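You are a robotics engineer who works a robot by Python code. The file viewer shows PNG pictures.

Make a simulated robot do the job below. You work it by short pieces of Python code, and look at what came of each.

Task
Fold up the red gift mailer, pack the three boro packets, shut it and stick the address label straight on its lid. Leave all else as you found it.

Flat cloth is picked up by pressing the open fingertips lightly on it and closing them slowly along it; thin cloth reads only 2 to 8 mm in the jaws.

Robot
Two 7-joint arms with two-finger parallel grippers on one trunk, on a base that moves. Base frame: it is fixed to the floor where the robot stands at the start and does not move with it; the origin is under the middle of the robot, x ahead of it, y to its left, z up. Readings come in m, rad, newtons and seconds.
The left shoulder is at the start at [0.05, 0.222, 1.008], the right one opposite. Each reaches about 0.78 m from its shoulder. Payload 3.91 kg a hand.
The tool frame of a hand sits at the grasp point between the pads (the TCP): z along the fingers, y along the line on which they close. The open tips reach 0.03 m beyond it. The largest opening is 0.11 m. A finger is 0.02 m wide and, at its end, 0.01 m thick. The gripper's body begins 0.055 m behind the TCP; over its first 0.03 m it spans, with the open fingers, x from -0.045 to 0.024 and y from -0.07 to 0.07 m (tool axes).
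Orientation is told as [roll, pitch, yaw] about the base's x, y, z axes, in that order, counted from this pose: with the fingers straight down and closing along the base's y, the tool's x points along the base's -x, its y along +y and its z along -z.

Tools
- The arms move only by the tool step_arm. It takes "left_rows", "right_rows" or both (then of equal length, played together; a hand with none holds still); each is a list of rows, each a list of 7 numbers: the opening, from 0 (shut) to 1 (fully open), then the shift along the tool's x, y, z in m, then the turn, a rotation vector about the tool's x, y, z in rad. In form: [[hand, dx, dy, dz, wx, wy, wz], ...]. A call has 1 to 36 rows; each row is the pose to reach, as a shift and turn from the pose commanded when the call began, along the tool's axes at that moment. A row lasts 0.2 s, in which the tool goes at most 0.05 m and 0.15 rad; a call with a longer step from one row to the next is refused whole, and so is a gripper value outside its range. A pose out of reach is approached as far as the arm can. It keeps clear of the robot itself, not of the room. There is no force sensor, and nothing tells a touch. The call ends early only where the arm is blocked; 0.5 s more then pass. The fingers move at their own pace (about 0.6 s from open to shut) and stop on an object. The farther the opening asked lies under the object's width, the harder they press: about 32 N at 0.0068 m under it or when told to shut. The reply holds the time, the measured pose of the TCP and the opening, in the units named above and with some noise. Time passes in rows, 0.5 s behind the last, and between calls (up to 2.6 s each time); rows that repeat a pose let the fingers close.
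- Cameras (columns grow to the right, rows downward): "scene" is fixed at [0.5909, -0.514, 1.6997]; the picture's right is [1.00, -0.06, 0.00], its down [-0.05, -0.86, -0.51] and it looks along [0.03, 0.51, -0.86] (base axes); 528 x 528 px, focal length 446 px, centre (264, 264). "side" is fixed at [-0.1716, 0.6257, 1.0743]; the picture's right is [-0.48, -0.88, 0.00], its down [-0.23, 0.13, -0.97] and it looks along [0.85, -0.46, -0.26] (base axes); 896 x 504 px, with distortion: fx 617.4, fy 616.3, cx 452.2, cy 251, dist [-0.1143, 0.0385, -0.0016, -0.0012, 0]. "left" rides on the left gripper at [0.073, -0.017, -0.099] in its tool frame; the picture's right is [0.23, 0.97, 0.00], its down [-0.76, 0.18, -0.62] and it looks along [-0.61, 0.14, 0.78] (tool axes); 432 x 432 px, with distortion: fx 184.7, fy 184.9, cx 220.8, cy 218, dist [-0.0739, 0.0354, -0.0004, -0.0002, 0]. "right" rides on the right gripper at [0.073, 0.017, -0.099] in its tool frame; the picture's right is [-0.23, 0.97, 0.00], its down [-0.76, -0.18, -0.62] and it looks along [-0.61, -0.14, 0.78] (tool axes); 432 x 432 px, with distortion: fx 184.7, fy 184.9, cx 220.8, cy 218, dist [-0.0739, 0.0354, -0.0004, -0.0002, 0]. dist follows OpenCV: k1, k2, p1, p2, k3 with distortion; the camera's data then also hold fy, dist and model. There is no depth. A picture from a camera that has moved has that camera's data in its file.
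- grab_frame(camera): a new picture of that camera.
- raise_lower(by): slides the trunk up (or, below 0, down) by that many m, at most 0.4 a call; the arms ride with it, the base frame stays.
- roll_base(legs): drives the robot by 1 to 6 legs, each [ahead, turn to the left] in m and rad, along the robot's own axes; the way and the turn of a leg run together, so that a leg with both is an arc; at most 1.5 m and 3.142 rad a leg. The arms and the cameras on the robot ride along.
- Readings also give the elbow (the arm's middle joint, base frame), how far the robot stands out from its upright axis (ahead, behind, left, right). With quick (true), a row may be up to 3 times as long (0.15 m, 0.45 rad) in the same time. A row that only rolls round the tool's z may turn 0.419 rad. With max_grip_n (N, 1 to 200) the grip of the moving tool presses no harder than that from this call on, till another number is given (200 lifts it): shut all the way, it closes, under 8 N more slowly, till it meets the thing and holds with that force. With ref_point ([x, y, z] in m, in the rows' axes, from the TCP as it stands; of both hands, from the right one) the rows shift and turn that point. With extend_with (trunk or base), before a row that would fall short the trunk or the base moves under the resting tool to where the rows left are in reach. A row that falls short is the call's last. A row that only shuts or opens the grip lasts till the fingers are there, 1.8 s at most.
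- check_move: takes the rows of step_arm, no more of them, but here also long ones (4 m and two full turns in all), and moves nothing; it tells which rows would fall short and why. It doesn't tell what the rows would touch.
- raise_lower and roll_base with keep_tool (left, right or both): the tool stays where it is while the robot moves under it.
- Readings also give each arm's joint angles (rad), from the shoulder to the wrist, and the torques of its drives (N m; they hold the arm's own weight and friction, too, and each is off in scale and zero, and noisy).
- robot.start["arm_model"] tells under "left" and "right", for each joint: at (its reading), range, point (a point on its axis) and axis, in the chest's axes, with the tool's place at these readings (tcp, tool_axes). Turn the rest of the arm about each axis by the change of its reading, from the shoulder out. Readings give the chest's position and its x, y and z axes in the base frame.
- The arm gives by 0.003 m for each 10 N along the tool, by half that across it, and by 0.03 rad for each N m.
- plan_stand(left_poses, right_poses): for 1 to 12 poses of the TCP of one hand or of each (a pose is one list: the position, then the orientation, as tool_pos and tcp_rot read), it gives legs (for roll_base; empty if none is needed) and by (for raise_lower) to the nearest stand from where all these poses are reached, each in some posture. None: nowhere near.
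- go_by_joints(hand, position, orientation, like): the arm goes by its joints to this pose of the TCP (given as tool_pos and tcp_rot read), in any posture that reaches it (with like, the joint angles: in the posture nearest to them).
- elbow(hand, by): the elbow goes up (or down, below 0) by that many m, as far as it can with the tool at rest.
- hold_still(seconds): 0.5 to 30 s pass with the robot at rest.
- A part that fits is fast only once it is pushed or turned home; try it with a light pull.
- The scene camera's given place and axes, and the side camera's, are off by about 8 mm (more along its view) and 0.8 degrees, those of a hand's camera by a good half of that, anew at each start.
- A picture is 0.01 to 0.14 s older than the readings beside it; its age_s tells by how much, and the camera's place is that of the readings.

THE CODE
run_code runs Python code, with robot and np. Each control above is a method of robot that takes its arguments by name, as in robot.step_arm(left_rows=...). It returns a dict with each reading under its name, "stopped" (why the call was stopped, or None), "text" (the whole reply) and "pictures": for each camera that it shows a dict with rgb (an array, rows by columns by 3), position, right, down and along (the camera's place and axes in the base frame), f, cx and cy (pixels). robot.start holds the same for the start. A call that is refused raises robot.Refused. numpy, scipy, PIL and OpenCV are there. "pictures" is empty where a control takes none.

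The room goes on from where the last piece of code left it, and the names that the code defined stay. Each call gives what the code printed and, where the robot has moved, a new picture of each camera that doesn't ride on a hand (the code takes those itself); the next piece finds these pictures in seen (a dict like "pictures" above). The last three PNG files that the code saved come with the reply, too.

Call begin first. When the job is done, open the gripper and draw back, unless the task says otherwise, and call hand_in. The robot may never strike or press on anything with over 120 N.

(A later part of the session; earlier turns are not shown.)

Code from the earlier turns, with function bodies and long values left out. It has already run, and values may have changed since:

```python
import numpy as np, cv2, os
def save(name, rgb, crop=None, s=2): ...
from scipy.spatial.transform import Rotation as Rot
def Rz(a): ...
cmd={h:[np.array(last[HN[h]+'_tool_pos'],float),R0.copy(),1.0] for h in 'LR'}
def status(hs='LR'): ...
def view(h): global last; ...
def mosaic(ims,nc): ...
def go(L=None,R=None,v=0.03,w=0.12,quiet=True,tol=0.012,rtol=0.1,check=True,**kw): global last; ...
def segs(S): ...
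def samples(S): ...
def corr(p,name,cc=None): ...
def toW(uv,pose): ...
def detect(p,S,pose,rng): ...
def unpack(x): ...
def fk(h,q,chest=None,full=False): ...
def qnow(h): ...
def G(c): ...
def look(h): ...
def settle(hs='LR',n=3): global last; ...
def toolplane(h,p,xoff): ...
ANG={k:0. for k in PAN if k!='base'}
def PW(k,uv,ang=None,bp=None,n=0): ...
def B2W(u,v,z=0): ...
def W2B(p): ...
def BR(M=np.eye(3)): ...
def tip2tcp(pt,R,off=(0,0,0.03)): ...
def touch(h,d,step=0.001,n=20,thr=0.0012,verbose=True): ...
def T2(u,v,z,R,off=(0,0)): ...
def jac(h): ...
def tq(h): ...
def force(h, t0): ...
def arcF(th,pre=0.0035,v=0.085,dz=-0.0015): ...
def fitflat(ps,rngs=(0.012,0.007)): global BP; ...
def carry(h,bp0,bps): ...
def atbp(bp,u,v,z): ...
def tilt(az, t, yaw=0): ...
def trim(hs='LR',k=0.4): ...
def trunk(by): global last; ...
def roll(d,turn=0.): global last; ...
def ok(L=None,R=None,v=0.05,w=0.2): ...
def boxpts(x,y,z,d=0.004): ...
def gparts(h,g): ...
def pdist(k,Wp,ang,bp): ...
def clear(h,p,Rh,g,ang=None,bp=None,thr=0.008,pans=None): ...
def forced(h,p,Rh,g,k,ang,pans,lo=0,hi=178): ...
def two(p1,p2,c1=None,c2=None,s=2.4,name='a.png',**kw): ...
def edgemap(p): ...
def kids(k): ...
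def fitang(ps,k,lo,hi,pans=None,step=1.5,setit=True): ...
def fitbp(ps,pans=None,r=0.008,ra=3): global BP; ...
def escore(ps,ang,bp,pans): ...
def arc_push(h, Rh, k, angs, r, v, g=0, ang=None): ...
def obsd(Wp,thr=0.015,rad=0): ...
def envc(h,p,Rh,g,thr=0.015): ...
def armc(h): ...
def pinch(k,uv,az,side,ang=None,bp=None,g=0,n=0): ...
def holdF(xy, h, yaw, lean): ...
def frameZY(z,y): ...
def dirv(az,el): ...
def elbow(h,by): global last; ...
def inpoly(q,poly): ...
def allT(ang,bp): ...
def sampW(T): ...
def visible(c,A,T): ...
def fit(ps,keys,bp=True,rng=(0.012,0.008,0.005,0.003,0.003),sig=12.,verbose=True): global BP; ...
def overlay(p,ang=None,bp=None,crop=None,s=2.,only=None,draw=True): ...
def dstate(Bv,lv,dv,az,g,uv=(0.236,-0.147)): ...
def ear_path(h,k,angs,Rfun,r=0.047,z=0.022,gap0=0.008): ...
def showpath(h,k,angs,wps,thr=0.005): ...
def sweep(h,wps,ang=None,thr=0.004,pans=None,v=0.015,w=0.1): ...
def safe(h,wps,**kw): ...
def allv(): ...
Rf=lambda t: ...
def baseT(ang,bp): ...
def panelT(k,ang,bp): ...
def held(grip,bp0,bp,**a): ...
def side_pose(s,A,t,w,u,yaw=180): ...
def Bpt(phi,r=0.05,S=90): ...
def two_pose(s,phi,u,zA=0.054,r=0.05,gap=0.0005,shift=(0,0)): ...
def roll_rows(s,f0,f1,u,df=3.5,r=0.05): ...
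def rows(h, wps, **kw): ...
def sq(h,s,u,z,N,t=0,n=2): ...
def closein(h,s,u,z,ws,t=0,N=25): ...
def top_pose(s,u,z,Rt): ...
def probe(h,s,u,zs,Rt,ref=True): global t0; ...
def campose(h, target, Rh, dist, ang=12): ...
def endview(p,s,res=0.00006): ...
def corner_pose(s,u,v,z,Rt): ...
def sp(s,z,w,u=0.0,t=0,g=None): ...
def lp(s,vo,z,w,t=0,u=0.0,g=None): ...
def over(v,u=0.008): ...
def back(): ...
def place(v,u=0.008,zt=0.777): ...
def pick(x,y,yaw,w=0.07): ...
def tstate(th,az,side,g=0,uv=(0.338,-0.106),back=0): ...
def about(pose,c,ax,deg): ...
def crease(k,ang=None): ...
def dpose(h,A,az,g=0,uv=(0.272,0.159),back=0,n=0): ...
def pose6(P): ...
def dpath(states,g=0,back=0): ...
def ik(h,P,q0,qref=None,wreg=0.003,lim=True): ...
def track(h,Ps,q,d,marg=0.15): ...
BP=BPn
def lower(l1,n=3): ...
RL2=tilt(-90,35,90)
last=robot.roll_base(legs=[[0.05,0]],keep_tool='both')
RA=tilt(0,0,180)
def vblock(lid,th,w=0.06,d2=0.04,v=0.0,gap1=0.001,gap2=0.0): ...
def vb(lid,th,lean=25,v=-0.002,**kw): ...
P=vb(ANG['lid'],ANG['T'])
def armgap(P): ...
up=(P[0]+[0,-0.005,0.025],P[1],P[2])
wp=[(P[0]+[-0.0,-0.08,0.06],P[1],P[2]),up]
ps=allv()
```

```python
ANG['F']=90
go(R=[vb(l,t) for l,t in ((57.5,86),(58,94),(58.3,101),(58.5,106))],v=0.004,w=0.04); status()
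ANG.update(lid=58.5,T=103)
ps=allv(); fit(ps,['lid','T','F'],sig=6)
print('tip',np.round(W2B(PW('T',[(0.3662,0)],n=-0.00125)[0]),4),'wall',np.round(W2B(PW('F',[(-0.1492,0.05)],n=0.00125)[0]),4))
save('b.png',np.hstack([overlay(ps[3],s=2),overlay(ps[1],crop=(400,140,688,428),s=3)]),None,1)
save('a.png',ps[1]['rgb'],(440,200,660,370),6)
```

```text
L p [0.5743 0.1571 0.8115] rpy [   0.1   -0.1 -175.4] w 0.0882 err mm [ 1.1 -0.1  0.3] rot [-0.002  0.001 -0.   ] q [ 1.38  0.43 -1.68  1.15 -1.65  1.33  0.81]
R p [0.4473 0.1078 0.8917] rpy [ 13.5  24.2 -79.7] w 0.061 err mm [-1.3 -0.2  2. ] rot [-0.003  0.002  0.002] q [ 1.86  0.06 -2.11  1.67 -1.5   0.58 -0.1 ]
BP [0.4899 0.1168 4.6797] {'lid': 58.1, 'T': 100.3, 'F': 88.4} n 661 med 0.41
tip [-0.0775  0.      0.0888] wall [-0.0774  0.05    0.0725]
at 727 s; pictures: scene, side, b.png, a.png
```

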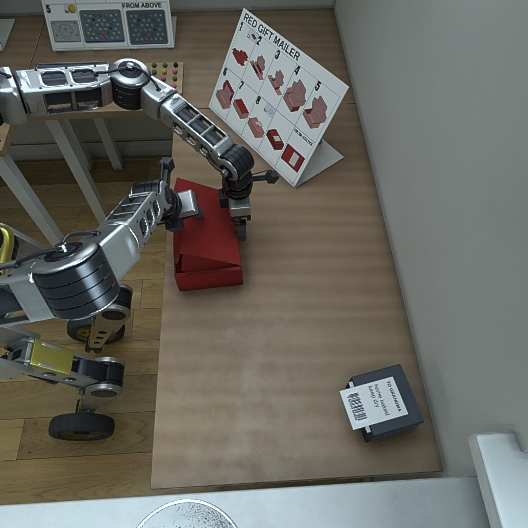

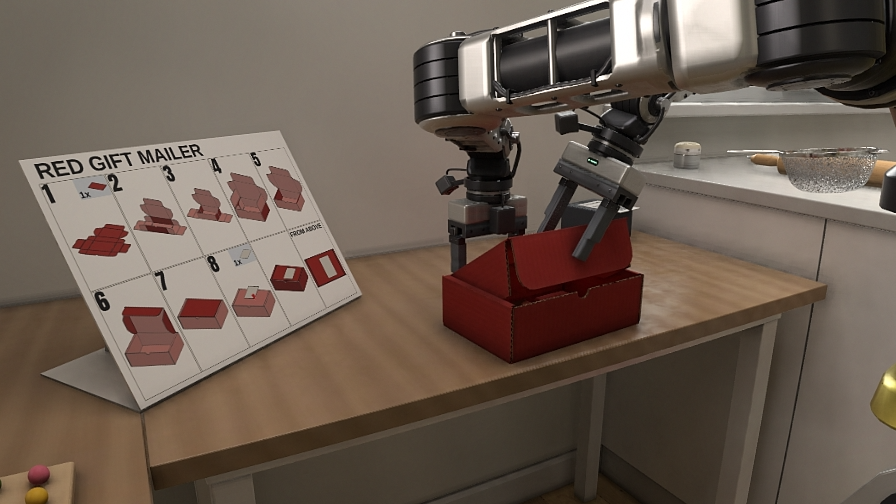

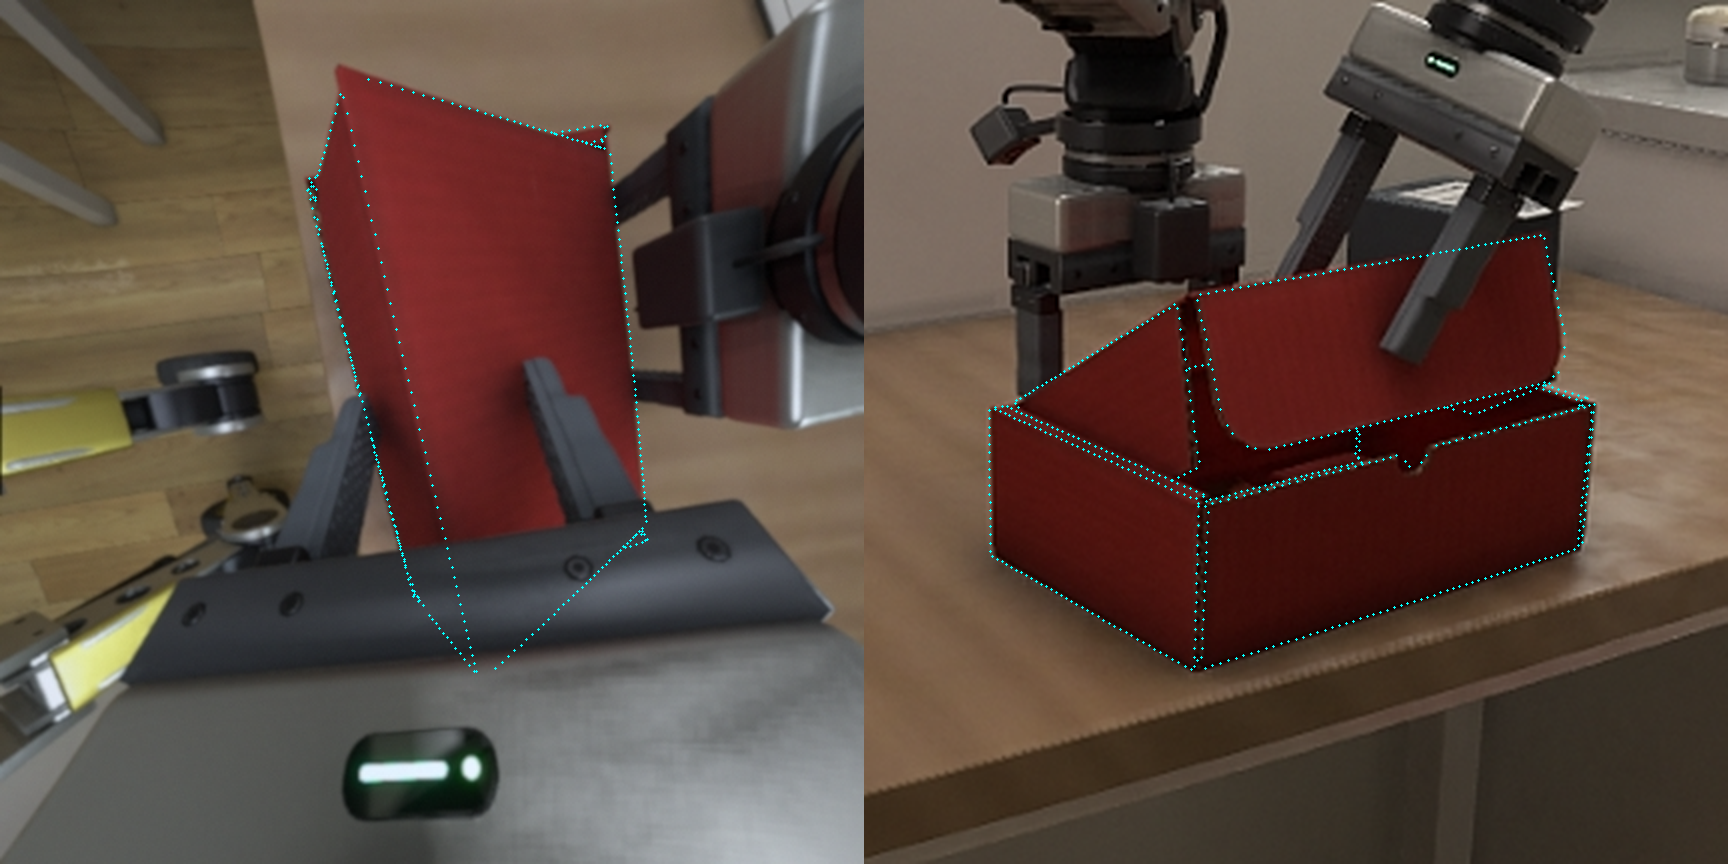

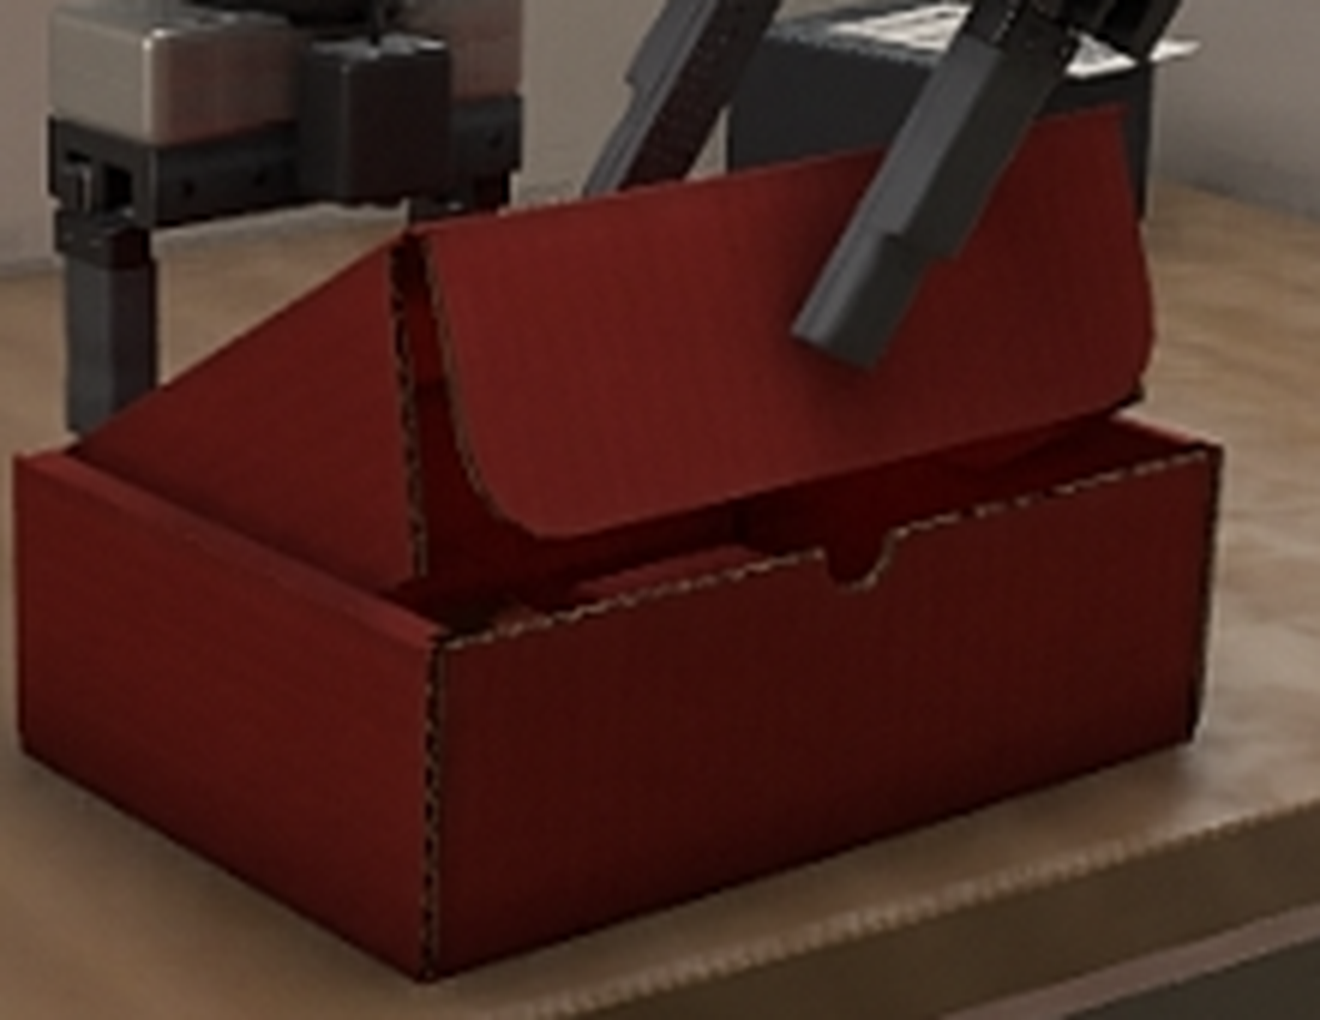

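```python
ANG['F']=89.5
go(R=[vb(l,t) for l,t in ((58.8,109),(59.5,111.5),(62,111.5))],v=0.003,w=0.03); status('R')
ANG.update(lid=61.5,T=105.5)
ps=allv(); fit(ps,['lid','T','F'],sig=4,rng=(0.004,0.003,0.003))
print('tip',np.round(W2B(PW('T',[(0.3662,0)],n=-0.00125)[0]),4),'wall',np.round(W2B(PW('F',[(-0.1492,0.05)],n=0.00125)[0]),4))
save('b.png',ps[3]['rgb'],(110,30,290,300),4)
save('a.png',ps[1]['rgb'],(440,200,660,370),6)
```

```text
R p [0.4483 0.1082 0.8835] rpy [ 15.4  24.2 -78.7] w 0.0614 err mm [-0.5  0.4  2.4] rot [-0.     0.008  0.004] q [ 1.85  0.05 -2.14  1.68 -1.58  0.55 -0.04]
BP [0.49   0.1168 4.6274] {'lid': 61.6, 'T': 106.3, 'F': 90.8} n 692 med 0.35
tip [-0.0715 -0.      0.0776] wall [-0.0744  0.05    0.0725]
at 729 s; pictures: scene, side, b.png, a.png
```

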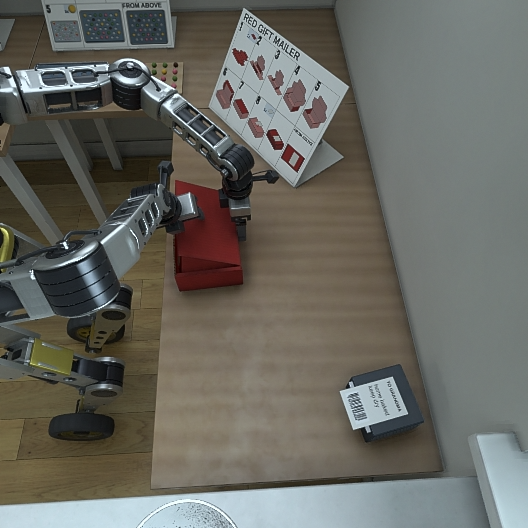

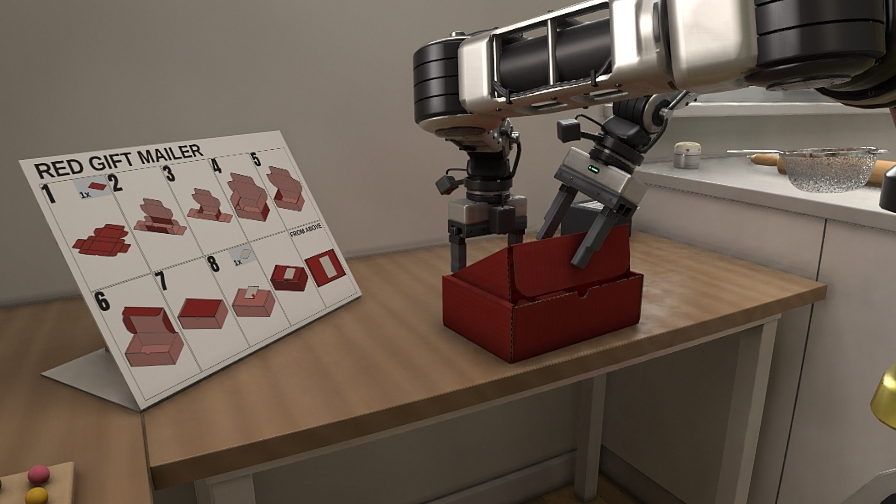

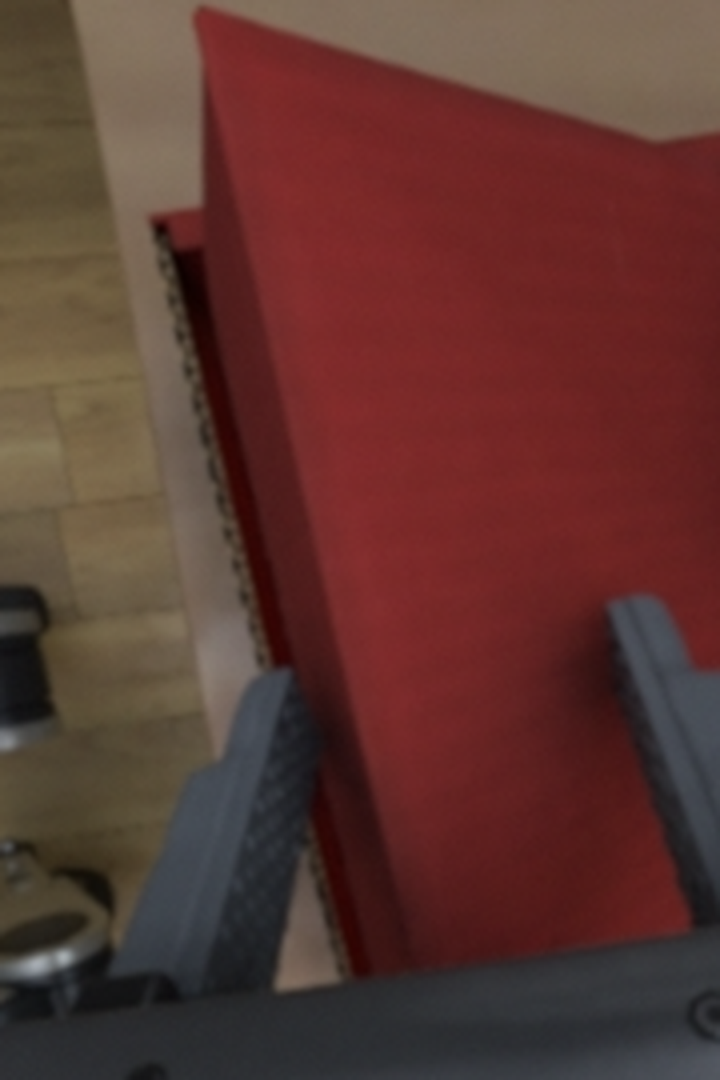

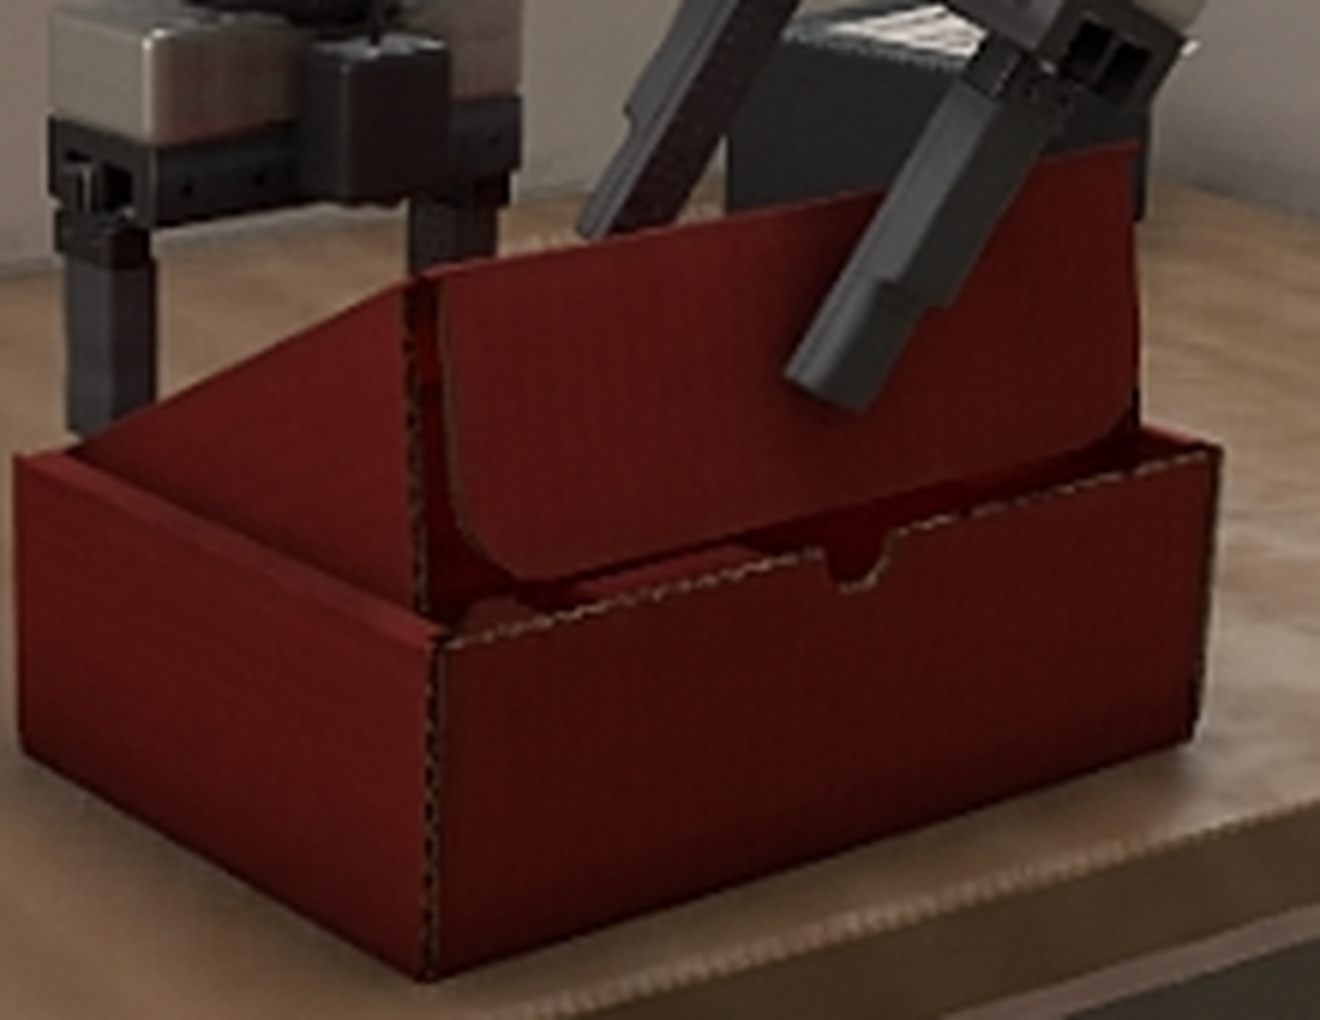

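```python
ANG['F']=90
go(R=[vb(l,t) for l,t in ((64.5,111.3),(67,110.5),(69.5,109))],v=0.003,w=0.03); status('R')
ANG.update(lid=69,T=104)
ps=allv(); fit(ps,['lid','T','F'],sig=4,rng=(0.004,0.003,0.003))
print('tip',np.round(W2B(PW('T',[(0.3662,0)],n=-0.00125)[0]),4),'wall',np.round(W2B(PW('F',[(-0.1492,0.05)],n=0.00125)[0]),4))
save('b.png',ps[3]['rgb'],(110,30,290,300),4)
save('a.png',ps[1]['rgb'],(440,200,660,370),6)
```

```text
R p [0.4384 0.1079 0.867 ] rpy [ 24.7  22.9 -75.4] w 0.0602 err mm [-0.6  0.8  1.5] rot [-0.002  0.    -0.003] q [ 1.84  0.02 -2.19  1.79 -2.08  0.56  0.41]
BP [0.4903 0.1172 4.4273] {'lid': 69.1, 'T': 102.4, 'F': 91.1} n 648 med 0.39
tip [-0.0754  0.      0.0591] wall [-0.0741  0.05    0.0725]
at 731 s; pictures: scene, side, b.png, a.png
```

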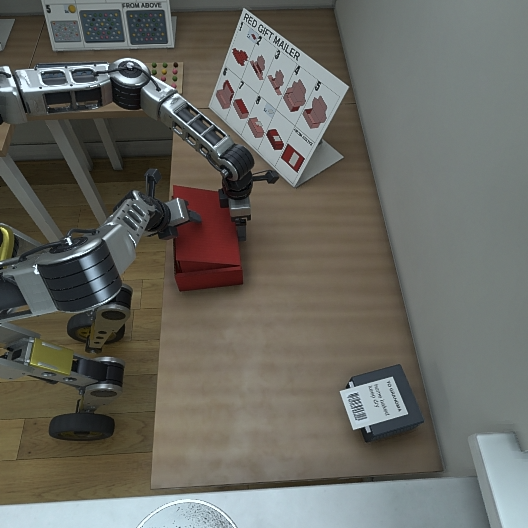

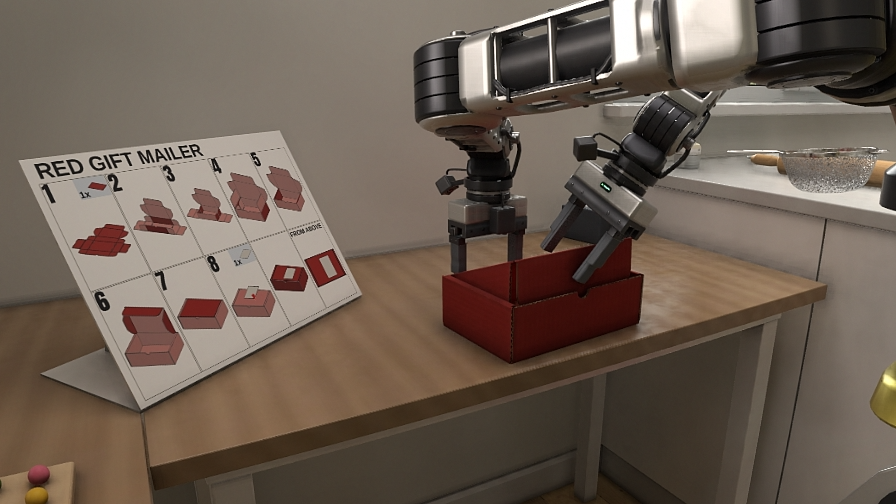

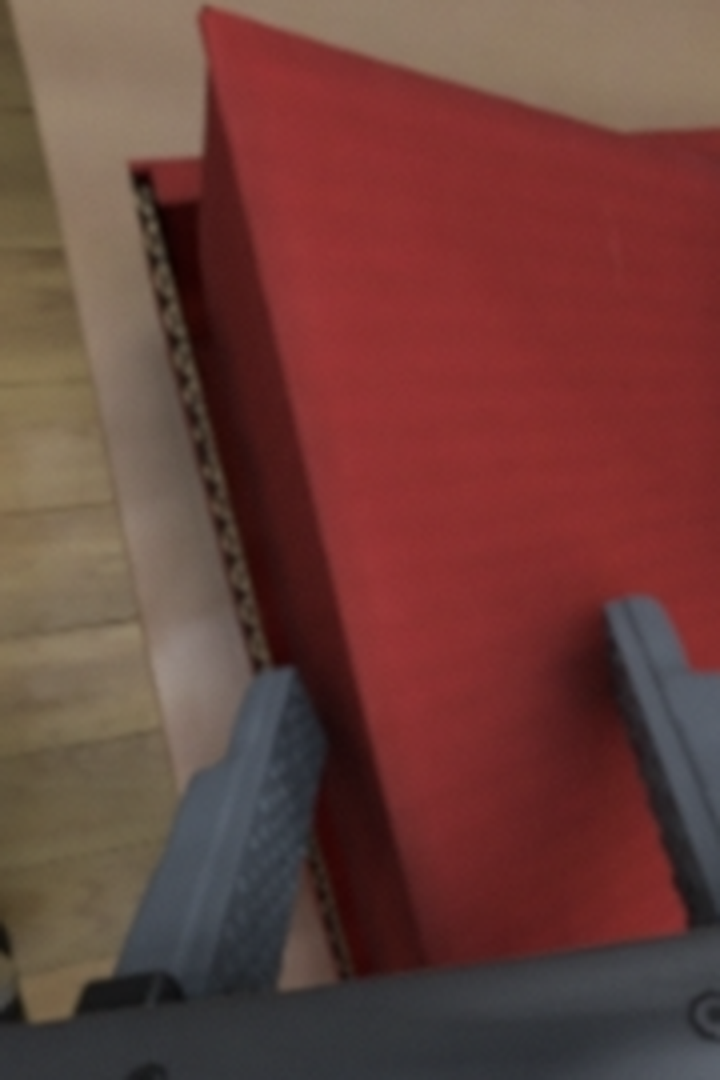

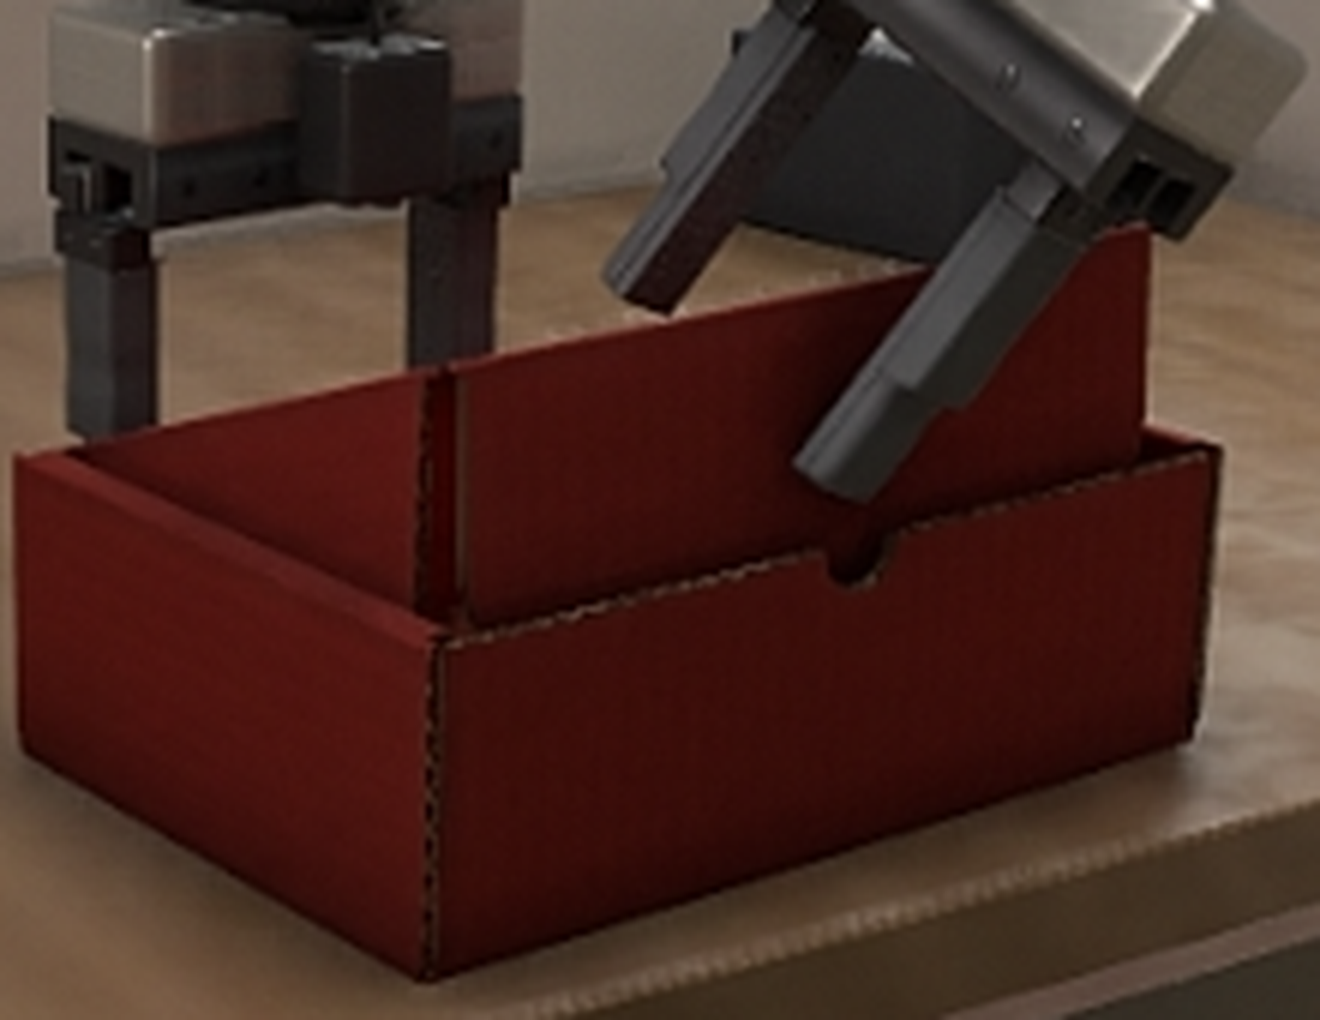

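```python
ANG['F']=90
p,Rh,g=cmd['R']; w1=0.085
pw=p-Rh[:,1]*(w1-0.06)/2
rows('R',[(p+(pw-p)*0.6+[0,0,0.0],Rh,w1/0.11),(pw,Rh,w1/0.11),(pw,Rh,w1/0.11)]); status('R')
def tipc(): 
    p,Rh,g=cmd['R']; return p+Rh@np.array([-0.010,g*0.055,0.03])
def press_to(l1,v=0.004):
    c,ax=crease('lid'); p,Rh,g=cmd['R']; t=tipc()
    ds=np.linspace(0,l1-press_to.l,4)[1:]
    wp=[(p+about((t,np.eye(3),0),c,ax,d)[0]-t,Rh,g) for d in ds]
    print(clear('R',*wp[-1],ang=dict(ANG,lid=l1),pans=['F','Sr','Mr'],thr=0.01))
    go(R=wp,v=v); press_to.l=l1; status('R')
press_to.l=69.1; t0=tq('R')
press_to(84); print(force('R',t0))
ANG.update(lid=83.5,T=95)
ps=allv(); fit(ps,['lid','F'],sig=4,rng=(0.005,0.003,0.003))
save('b.png',overlay(ps[3],s=2),None,1)
save('a.png',ps[1]['rgb'],(430,200,660,370),6)
```

```text
R p [0.4277 0.1064 0.8629] rpy [ 24.7  22.9 -75.4] w 0.0853 err mm [0.2 0.3 2.2] rot [-0.002  0.    -0.003] q [ 1.82  0.03 -2.18  1.82 -2.14  0.6   0.46]
[]
R p [0.422  0.1059 0.8405] rpy [ 25.   23.  -75.3] w 0.0856 err mm [0.2 0.2 3.6] rot [ 0.001 -0.003 -0.003] q [ 1.75  0.02 -2.19  1.81 -2.25  0.62  0.52]
[-1.5057  1.4515 -3.9372]
BP [0.4876 0.1168 4.8175] {'lid': 82.6, 'F': 90.9} n 642 med 0.38
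at 734 s; pictures: scene, side, b.png, a.png
```

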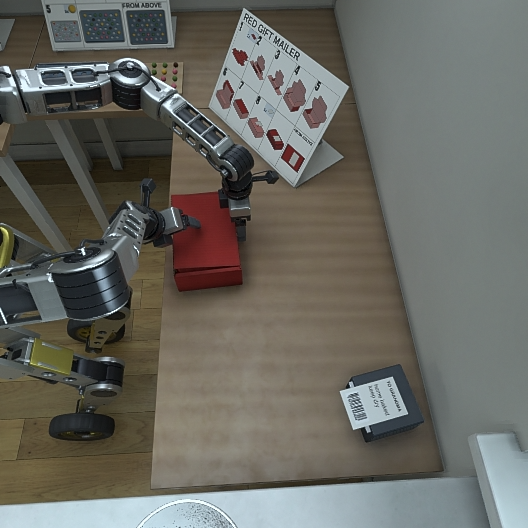

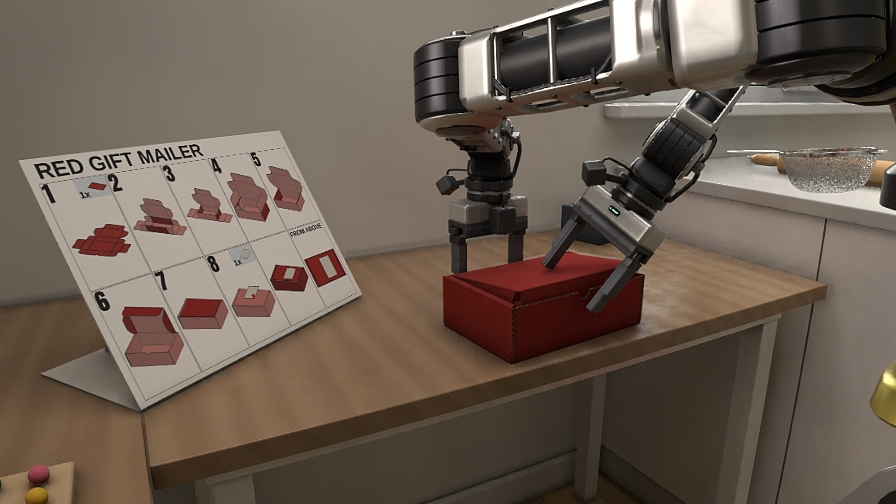

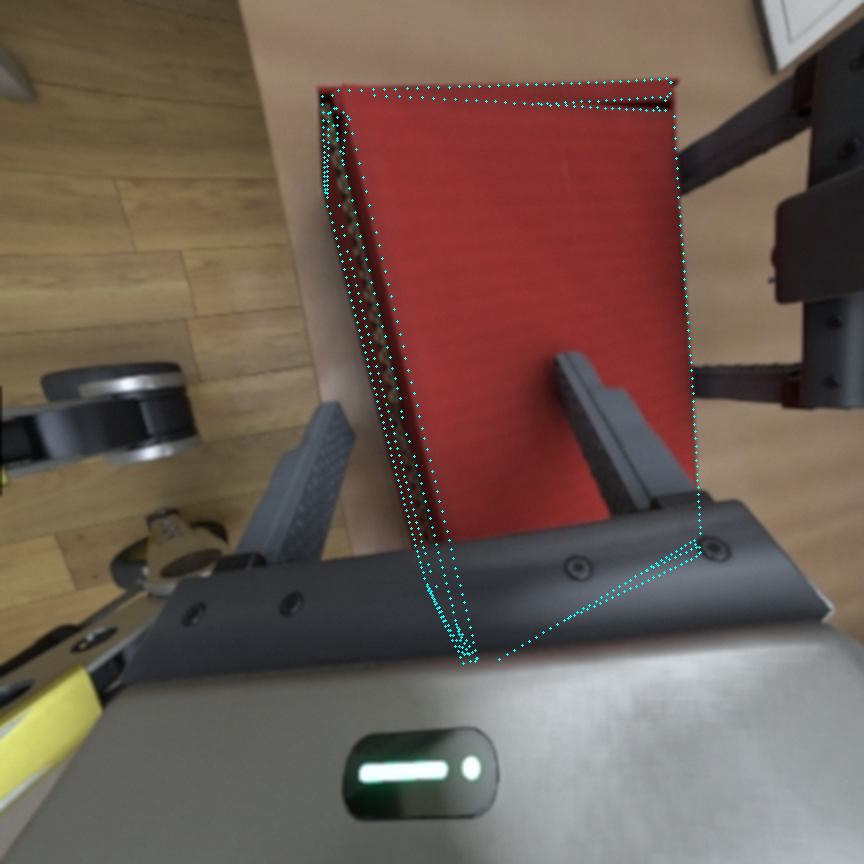

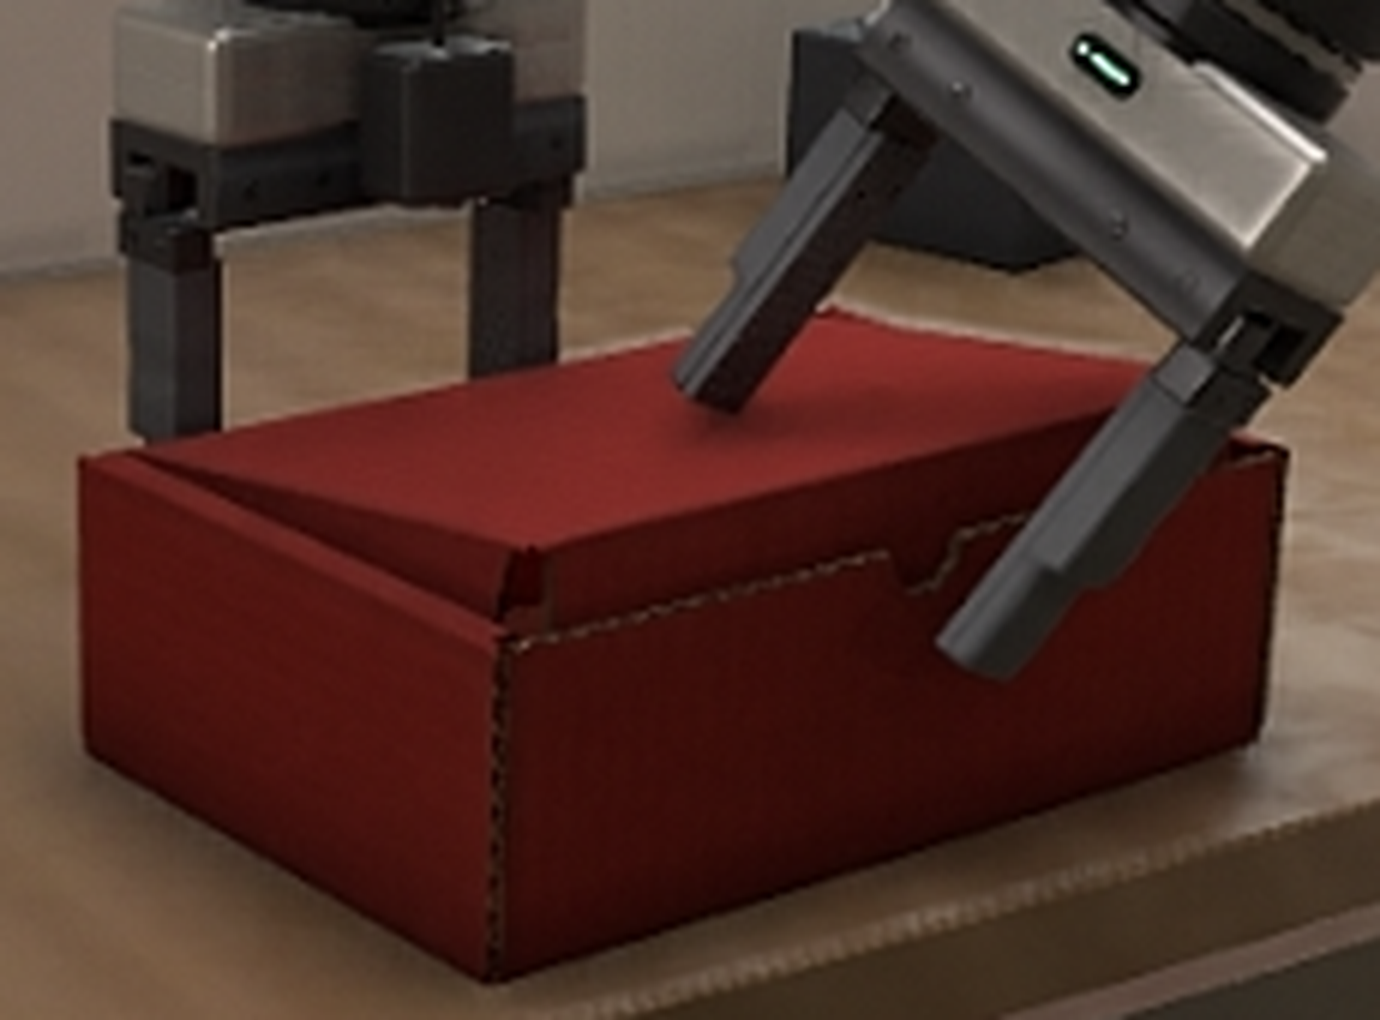

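```python
t0=tq('R')
for l in (86.5,89,90.5,91.7):
    press_to(l,v=0.002); f=force('R',t0); print(l,np.round(f,1))
    if f[2]<-9: break
ANG.update(lid=press_to.l-1.5,T=91,F=90)
ps=allv(); fit(ps,['lid','F'],sig=4,rng=(0.004,0.003,0.003))
save('b.png',ps[3]['rgb'],None,2)
save('a.png',ps[1]['rgb'],(430,200,660,370),6)
```

```text
[]
R p [0.4226 0.1076 0.8352] rpy [ 25.   22.7 -75.5] w 0.0851 err mm [1.2 2.  2.3] rot [-0.002 -0.005 -0.007] q [ 1.74  0.02 -2.2   1.8  -2.26  0.62  0.52]
86.5 [1.7 2.1 0.6]
[]
R p [0.4214 0.1066 0.8317] rpy [ 25.   22.7 -75.6] w 0.0851 err mm [0.2 1.  2.7] rot [-0.002 -0.005 -0.009] q [ 1.72  0.01 -2.2   1.8  -2.27  0.62  0.52]
89 [ 1.6  2.4 -0.2]
[]
R p [0.4212 0.1062 0.8302] rpy [ 25.   22.9 -75.5] w 0.085 err mm [-0.   0.6  3.6] rot [-0.    -0.005 -0.007] q [ 1.72  0.02 -2.2   1.8  -2.28  0.62  0.53]
90.5 [ 1.2  0.2 -0.2]
[]
R p [0.4209 0.1072 0.828 ] rpy [ 25.   22.9 -75.5] w 0.085 err mm [-0.3  1.6  3.4] rot [-0.    -0.005 -0.007] q [ 1.71  0.02 -2.2   1.79 -2.28  0.62  0.53]
91.7 [1.2 0.7 0. ]
BP [0.4869 0.1158 4.9184] {'lid': 89.3, 'F': 90.1} n 697 med 0.44
at 737 s; pictures: scene, side, b.png, a.png
```

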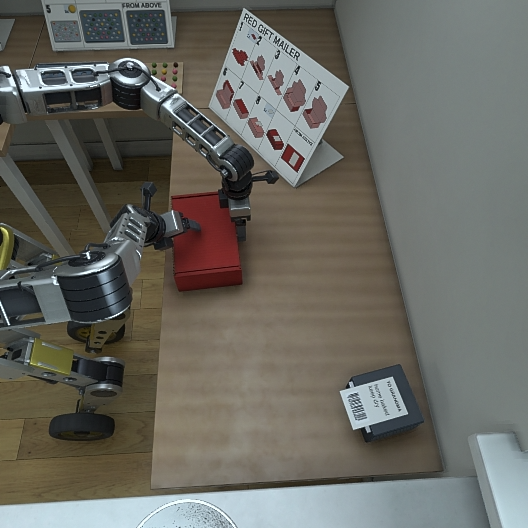

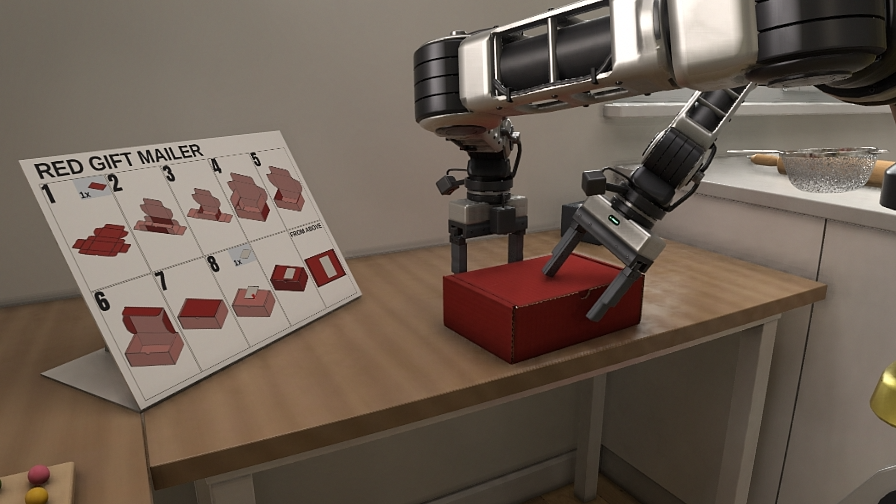

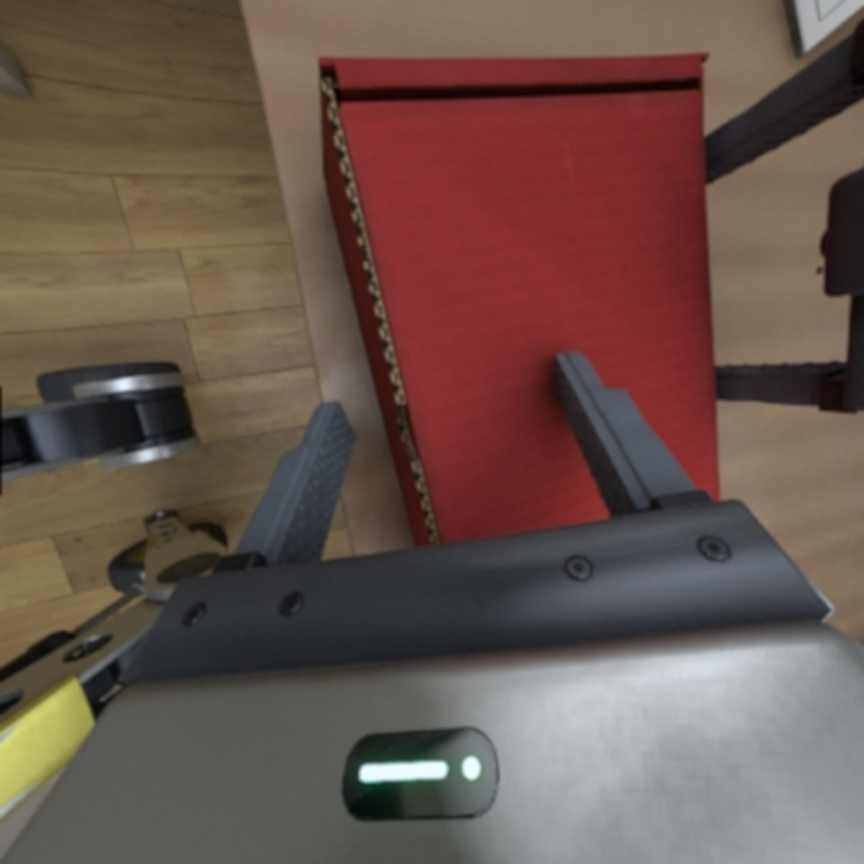

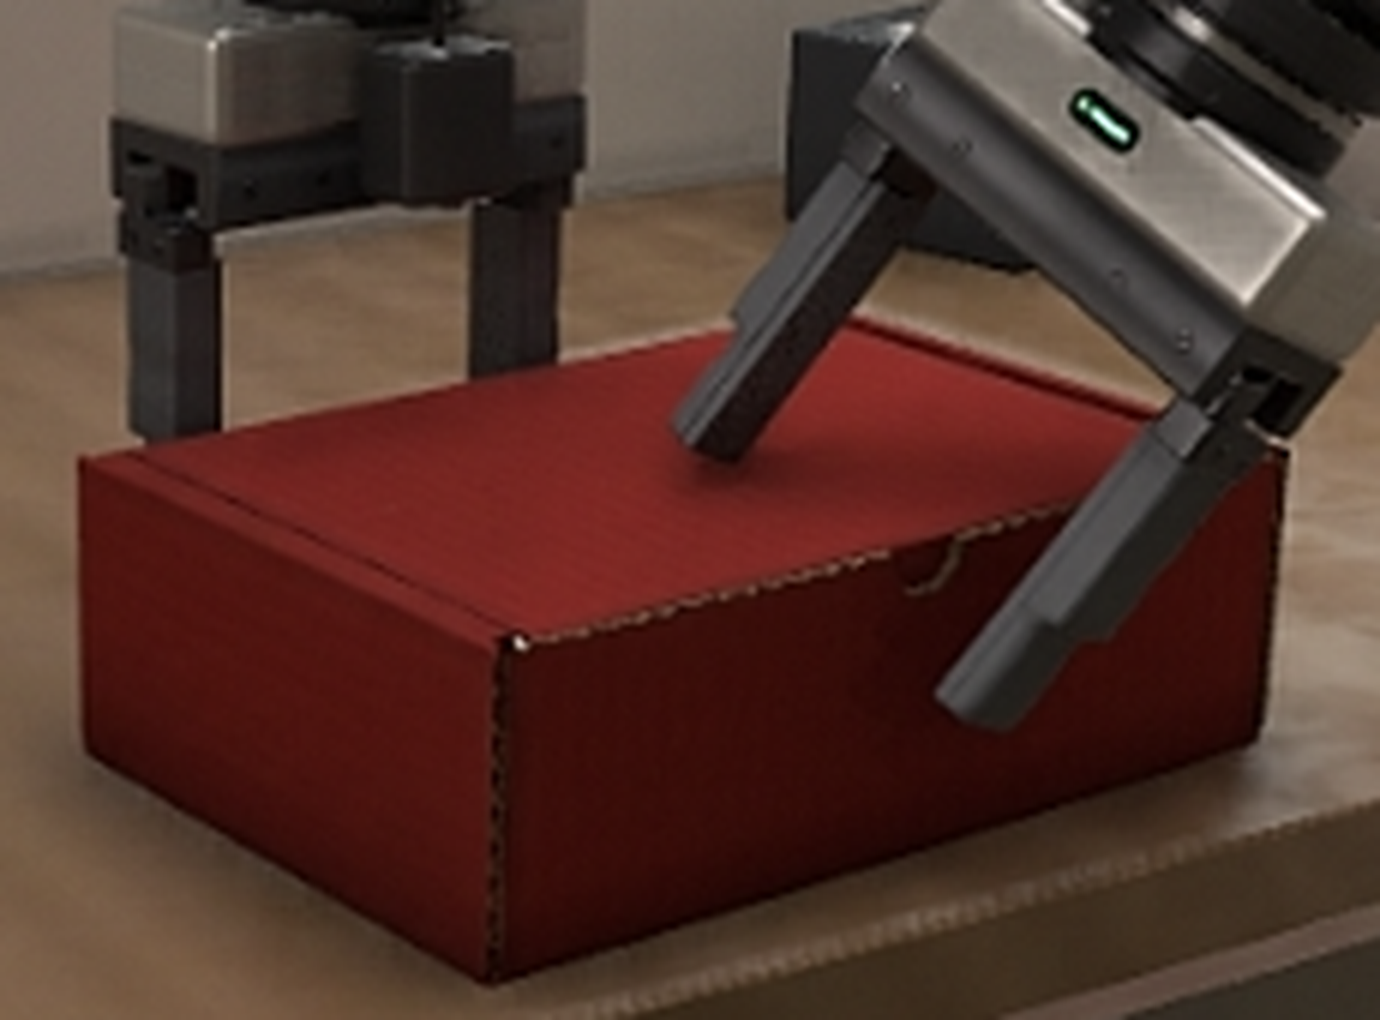

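```python
p,Rh,g=cmd['R']
go(R=[(p+[-0.002,0,0.012],Rh,g)],v=0.004)
go(R=[(p+[-0.005,-0.02,0.08],Rh,g),(np.array([0.45,-0.08,0.95]),tilt(90,10,-90),g)],v=0.025)
go(L=[(cmd['L'][0]+[0.008,0,0.01],None,None),(cmd['L'][0]+[0.008,0,0.09],None,None)],v=0.02)
s1=G('side')
last=robot.hold_still(seconds=15)
s2=G('side')
ANG.update(B=90,lid=90,T=90,F=90,dl=88.5,dr=88.5)
ps=allv(); fit(ps,['lid'],sig=4,rng=(0.004,0.003,0.003))
save('a.png',np.hstack([overlay(s,crop=(430,230,660,370),s=4,draw=False) for s in (s1,s2)]),None,1)
save('b.png',np.hstack([overlay(ps[2],s=2,draw=False),overlay(ps[3],s=2,draw=False)]),None,1)
```

```text
BP [0.4878 0.1163 4.3975] {'lid': 91.1} n 744 med 0.39
at 757 s; pictures: scene, side, a.png, b.png
```

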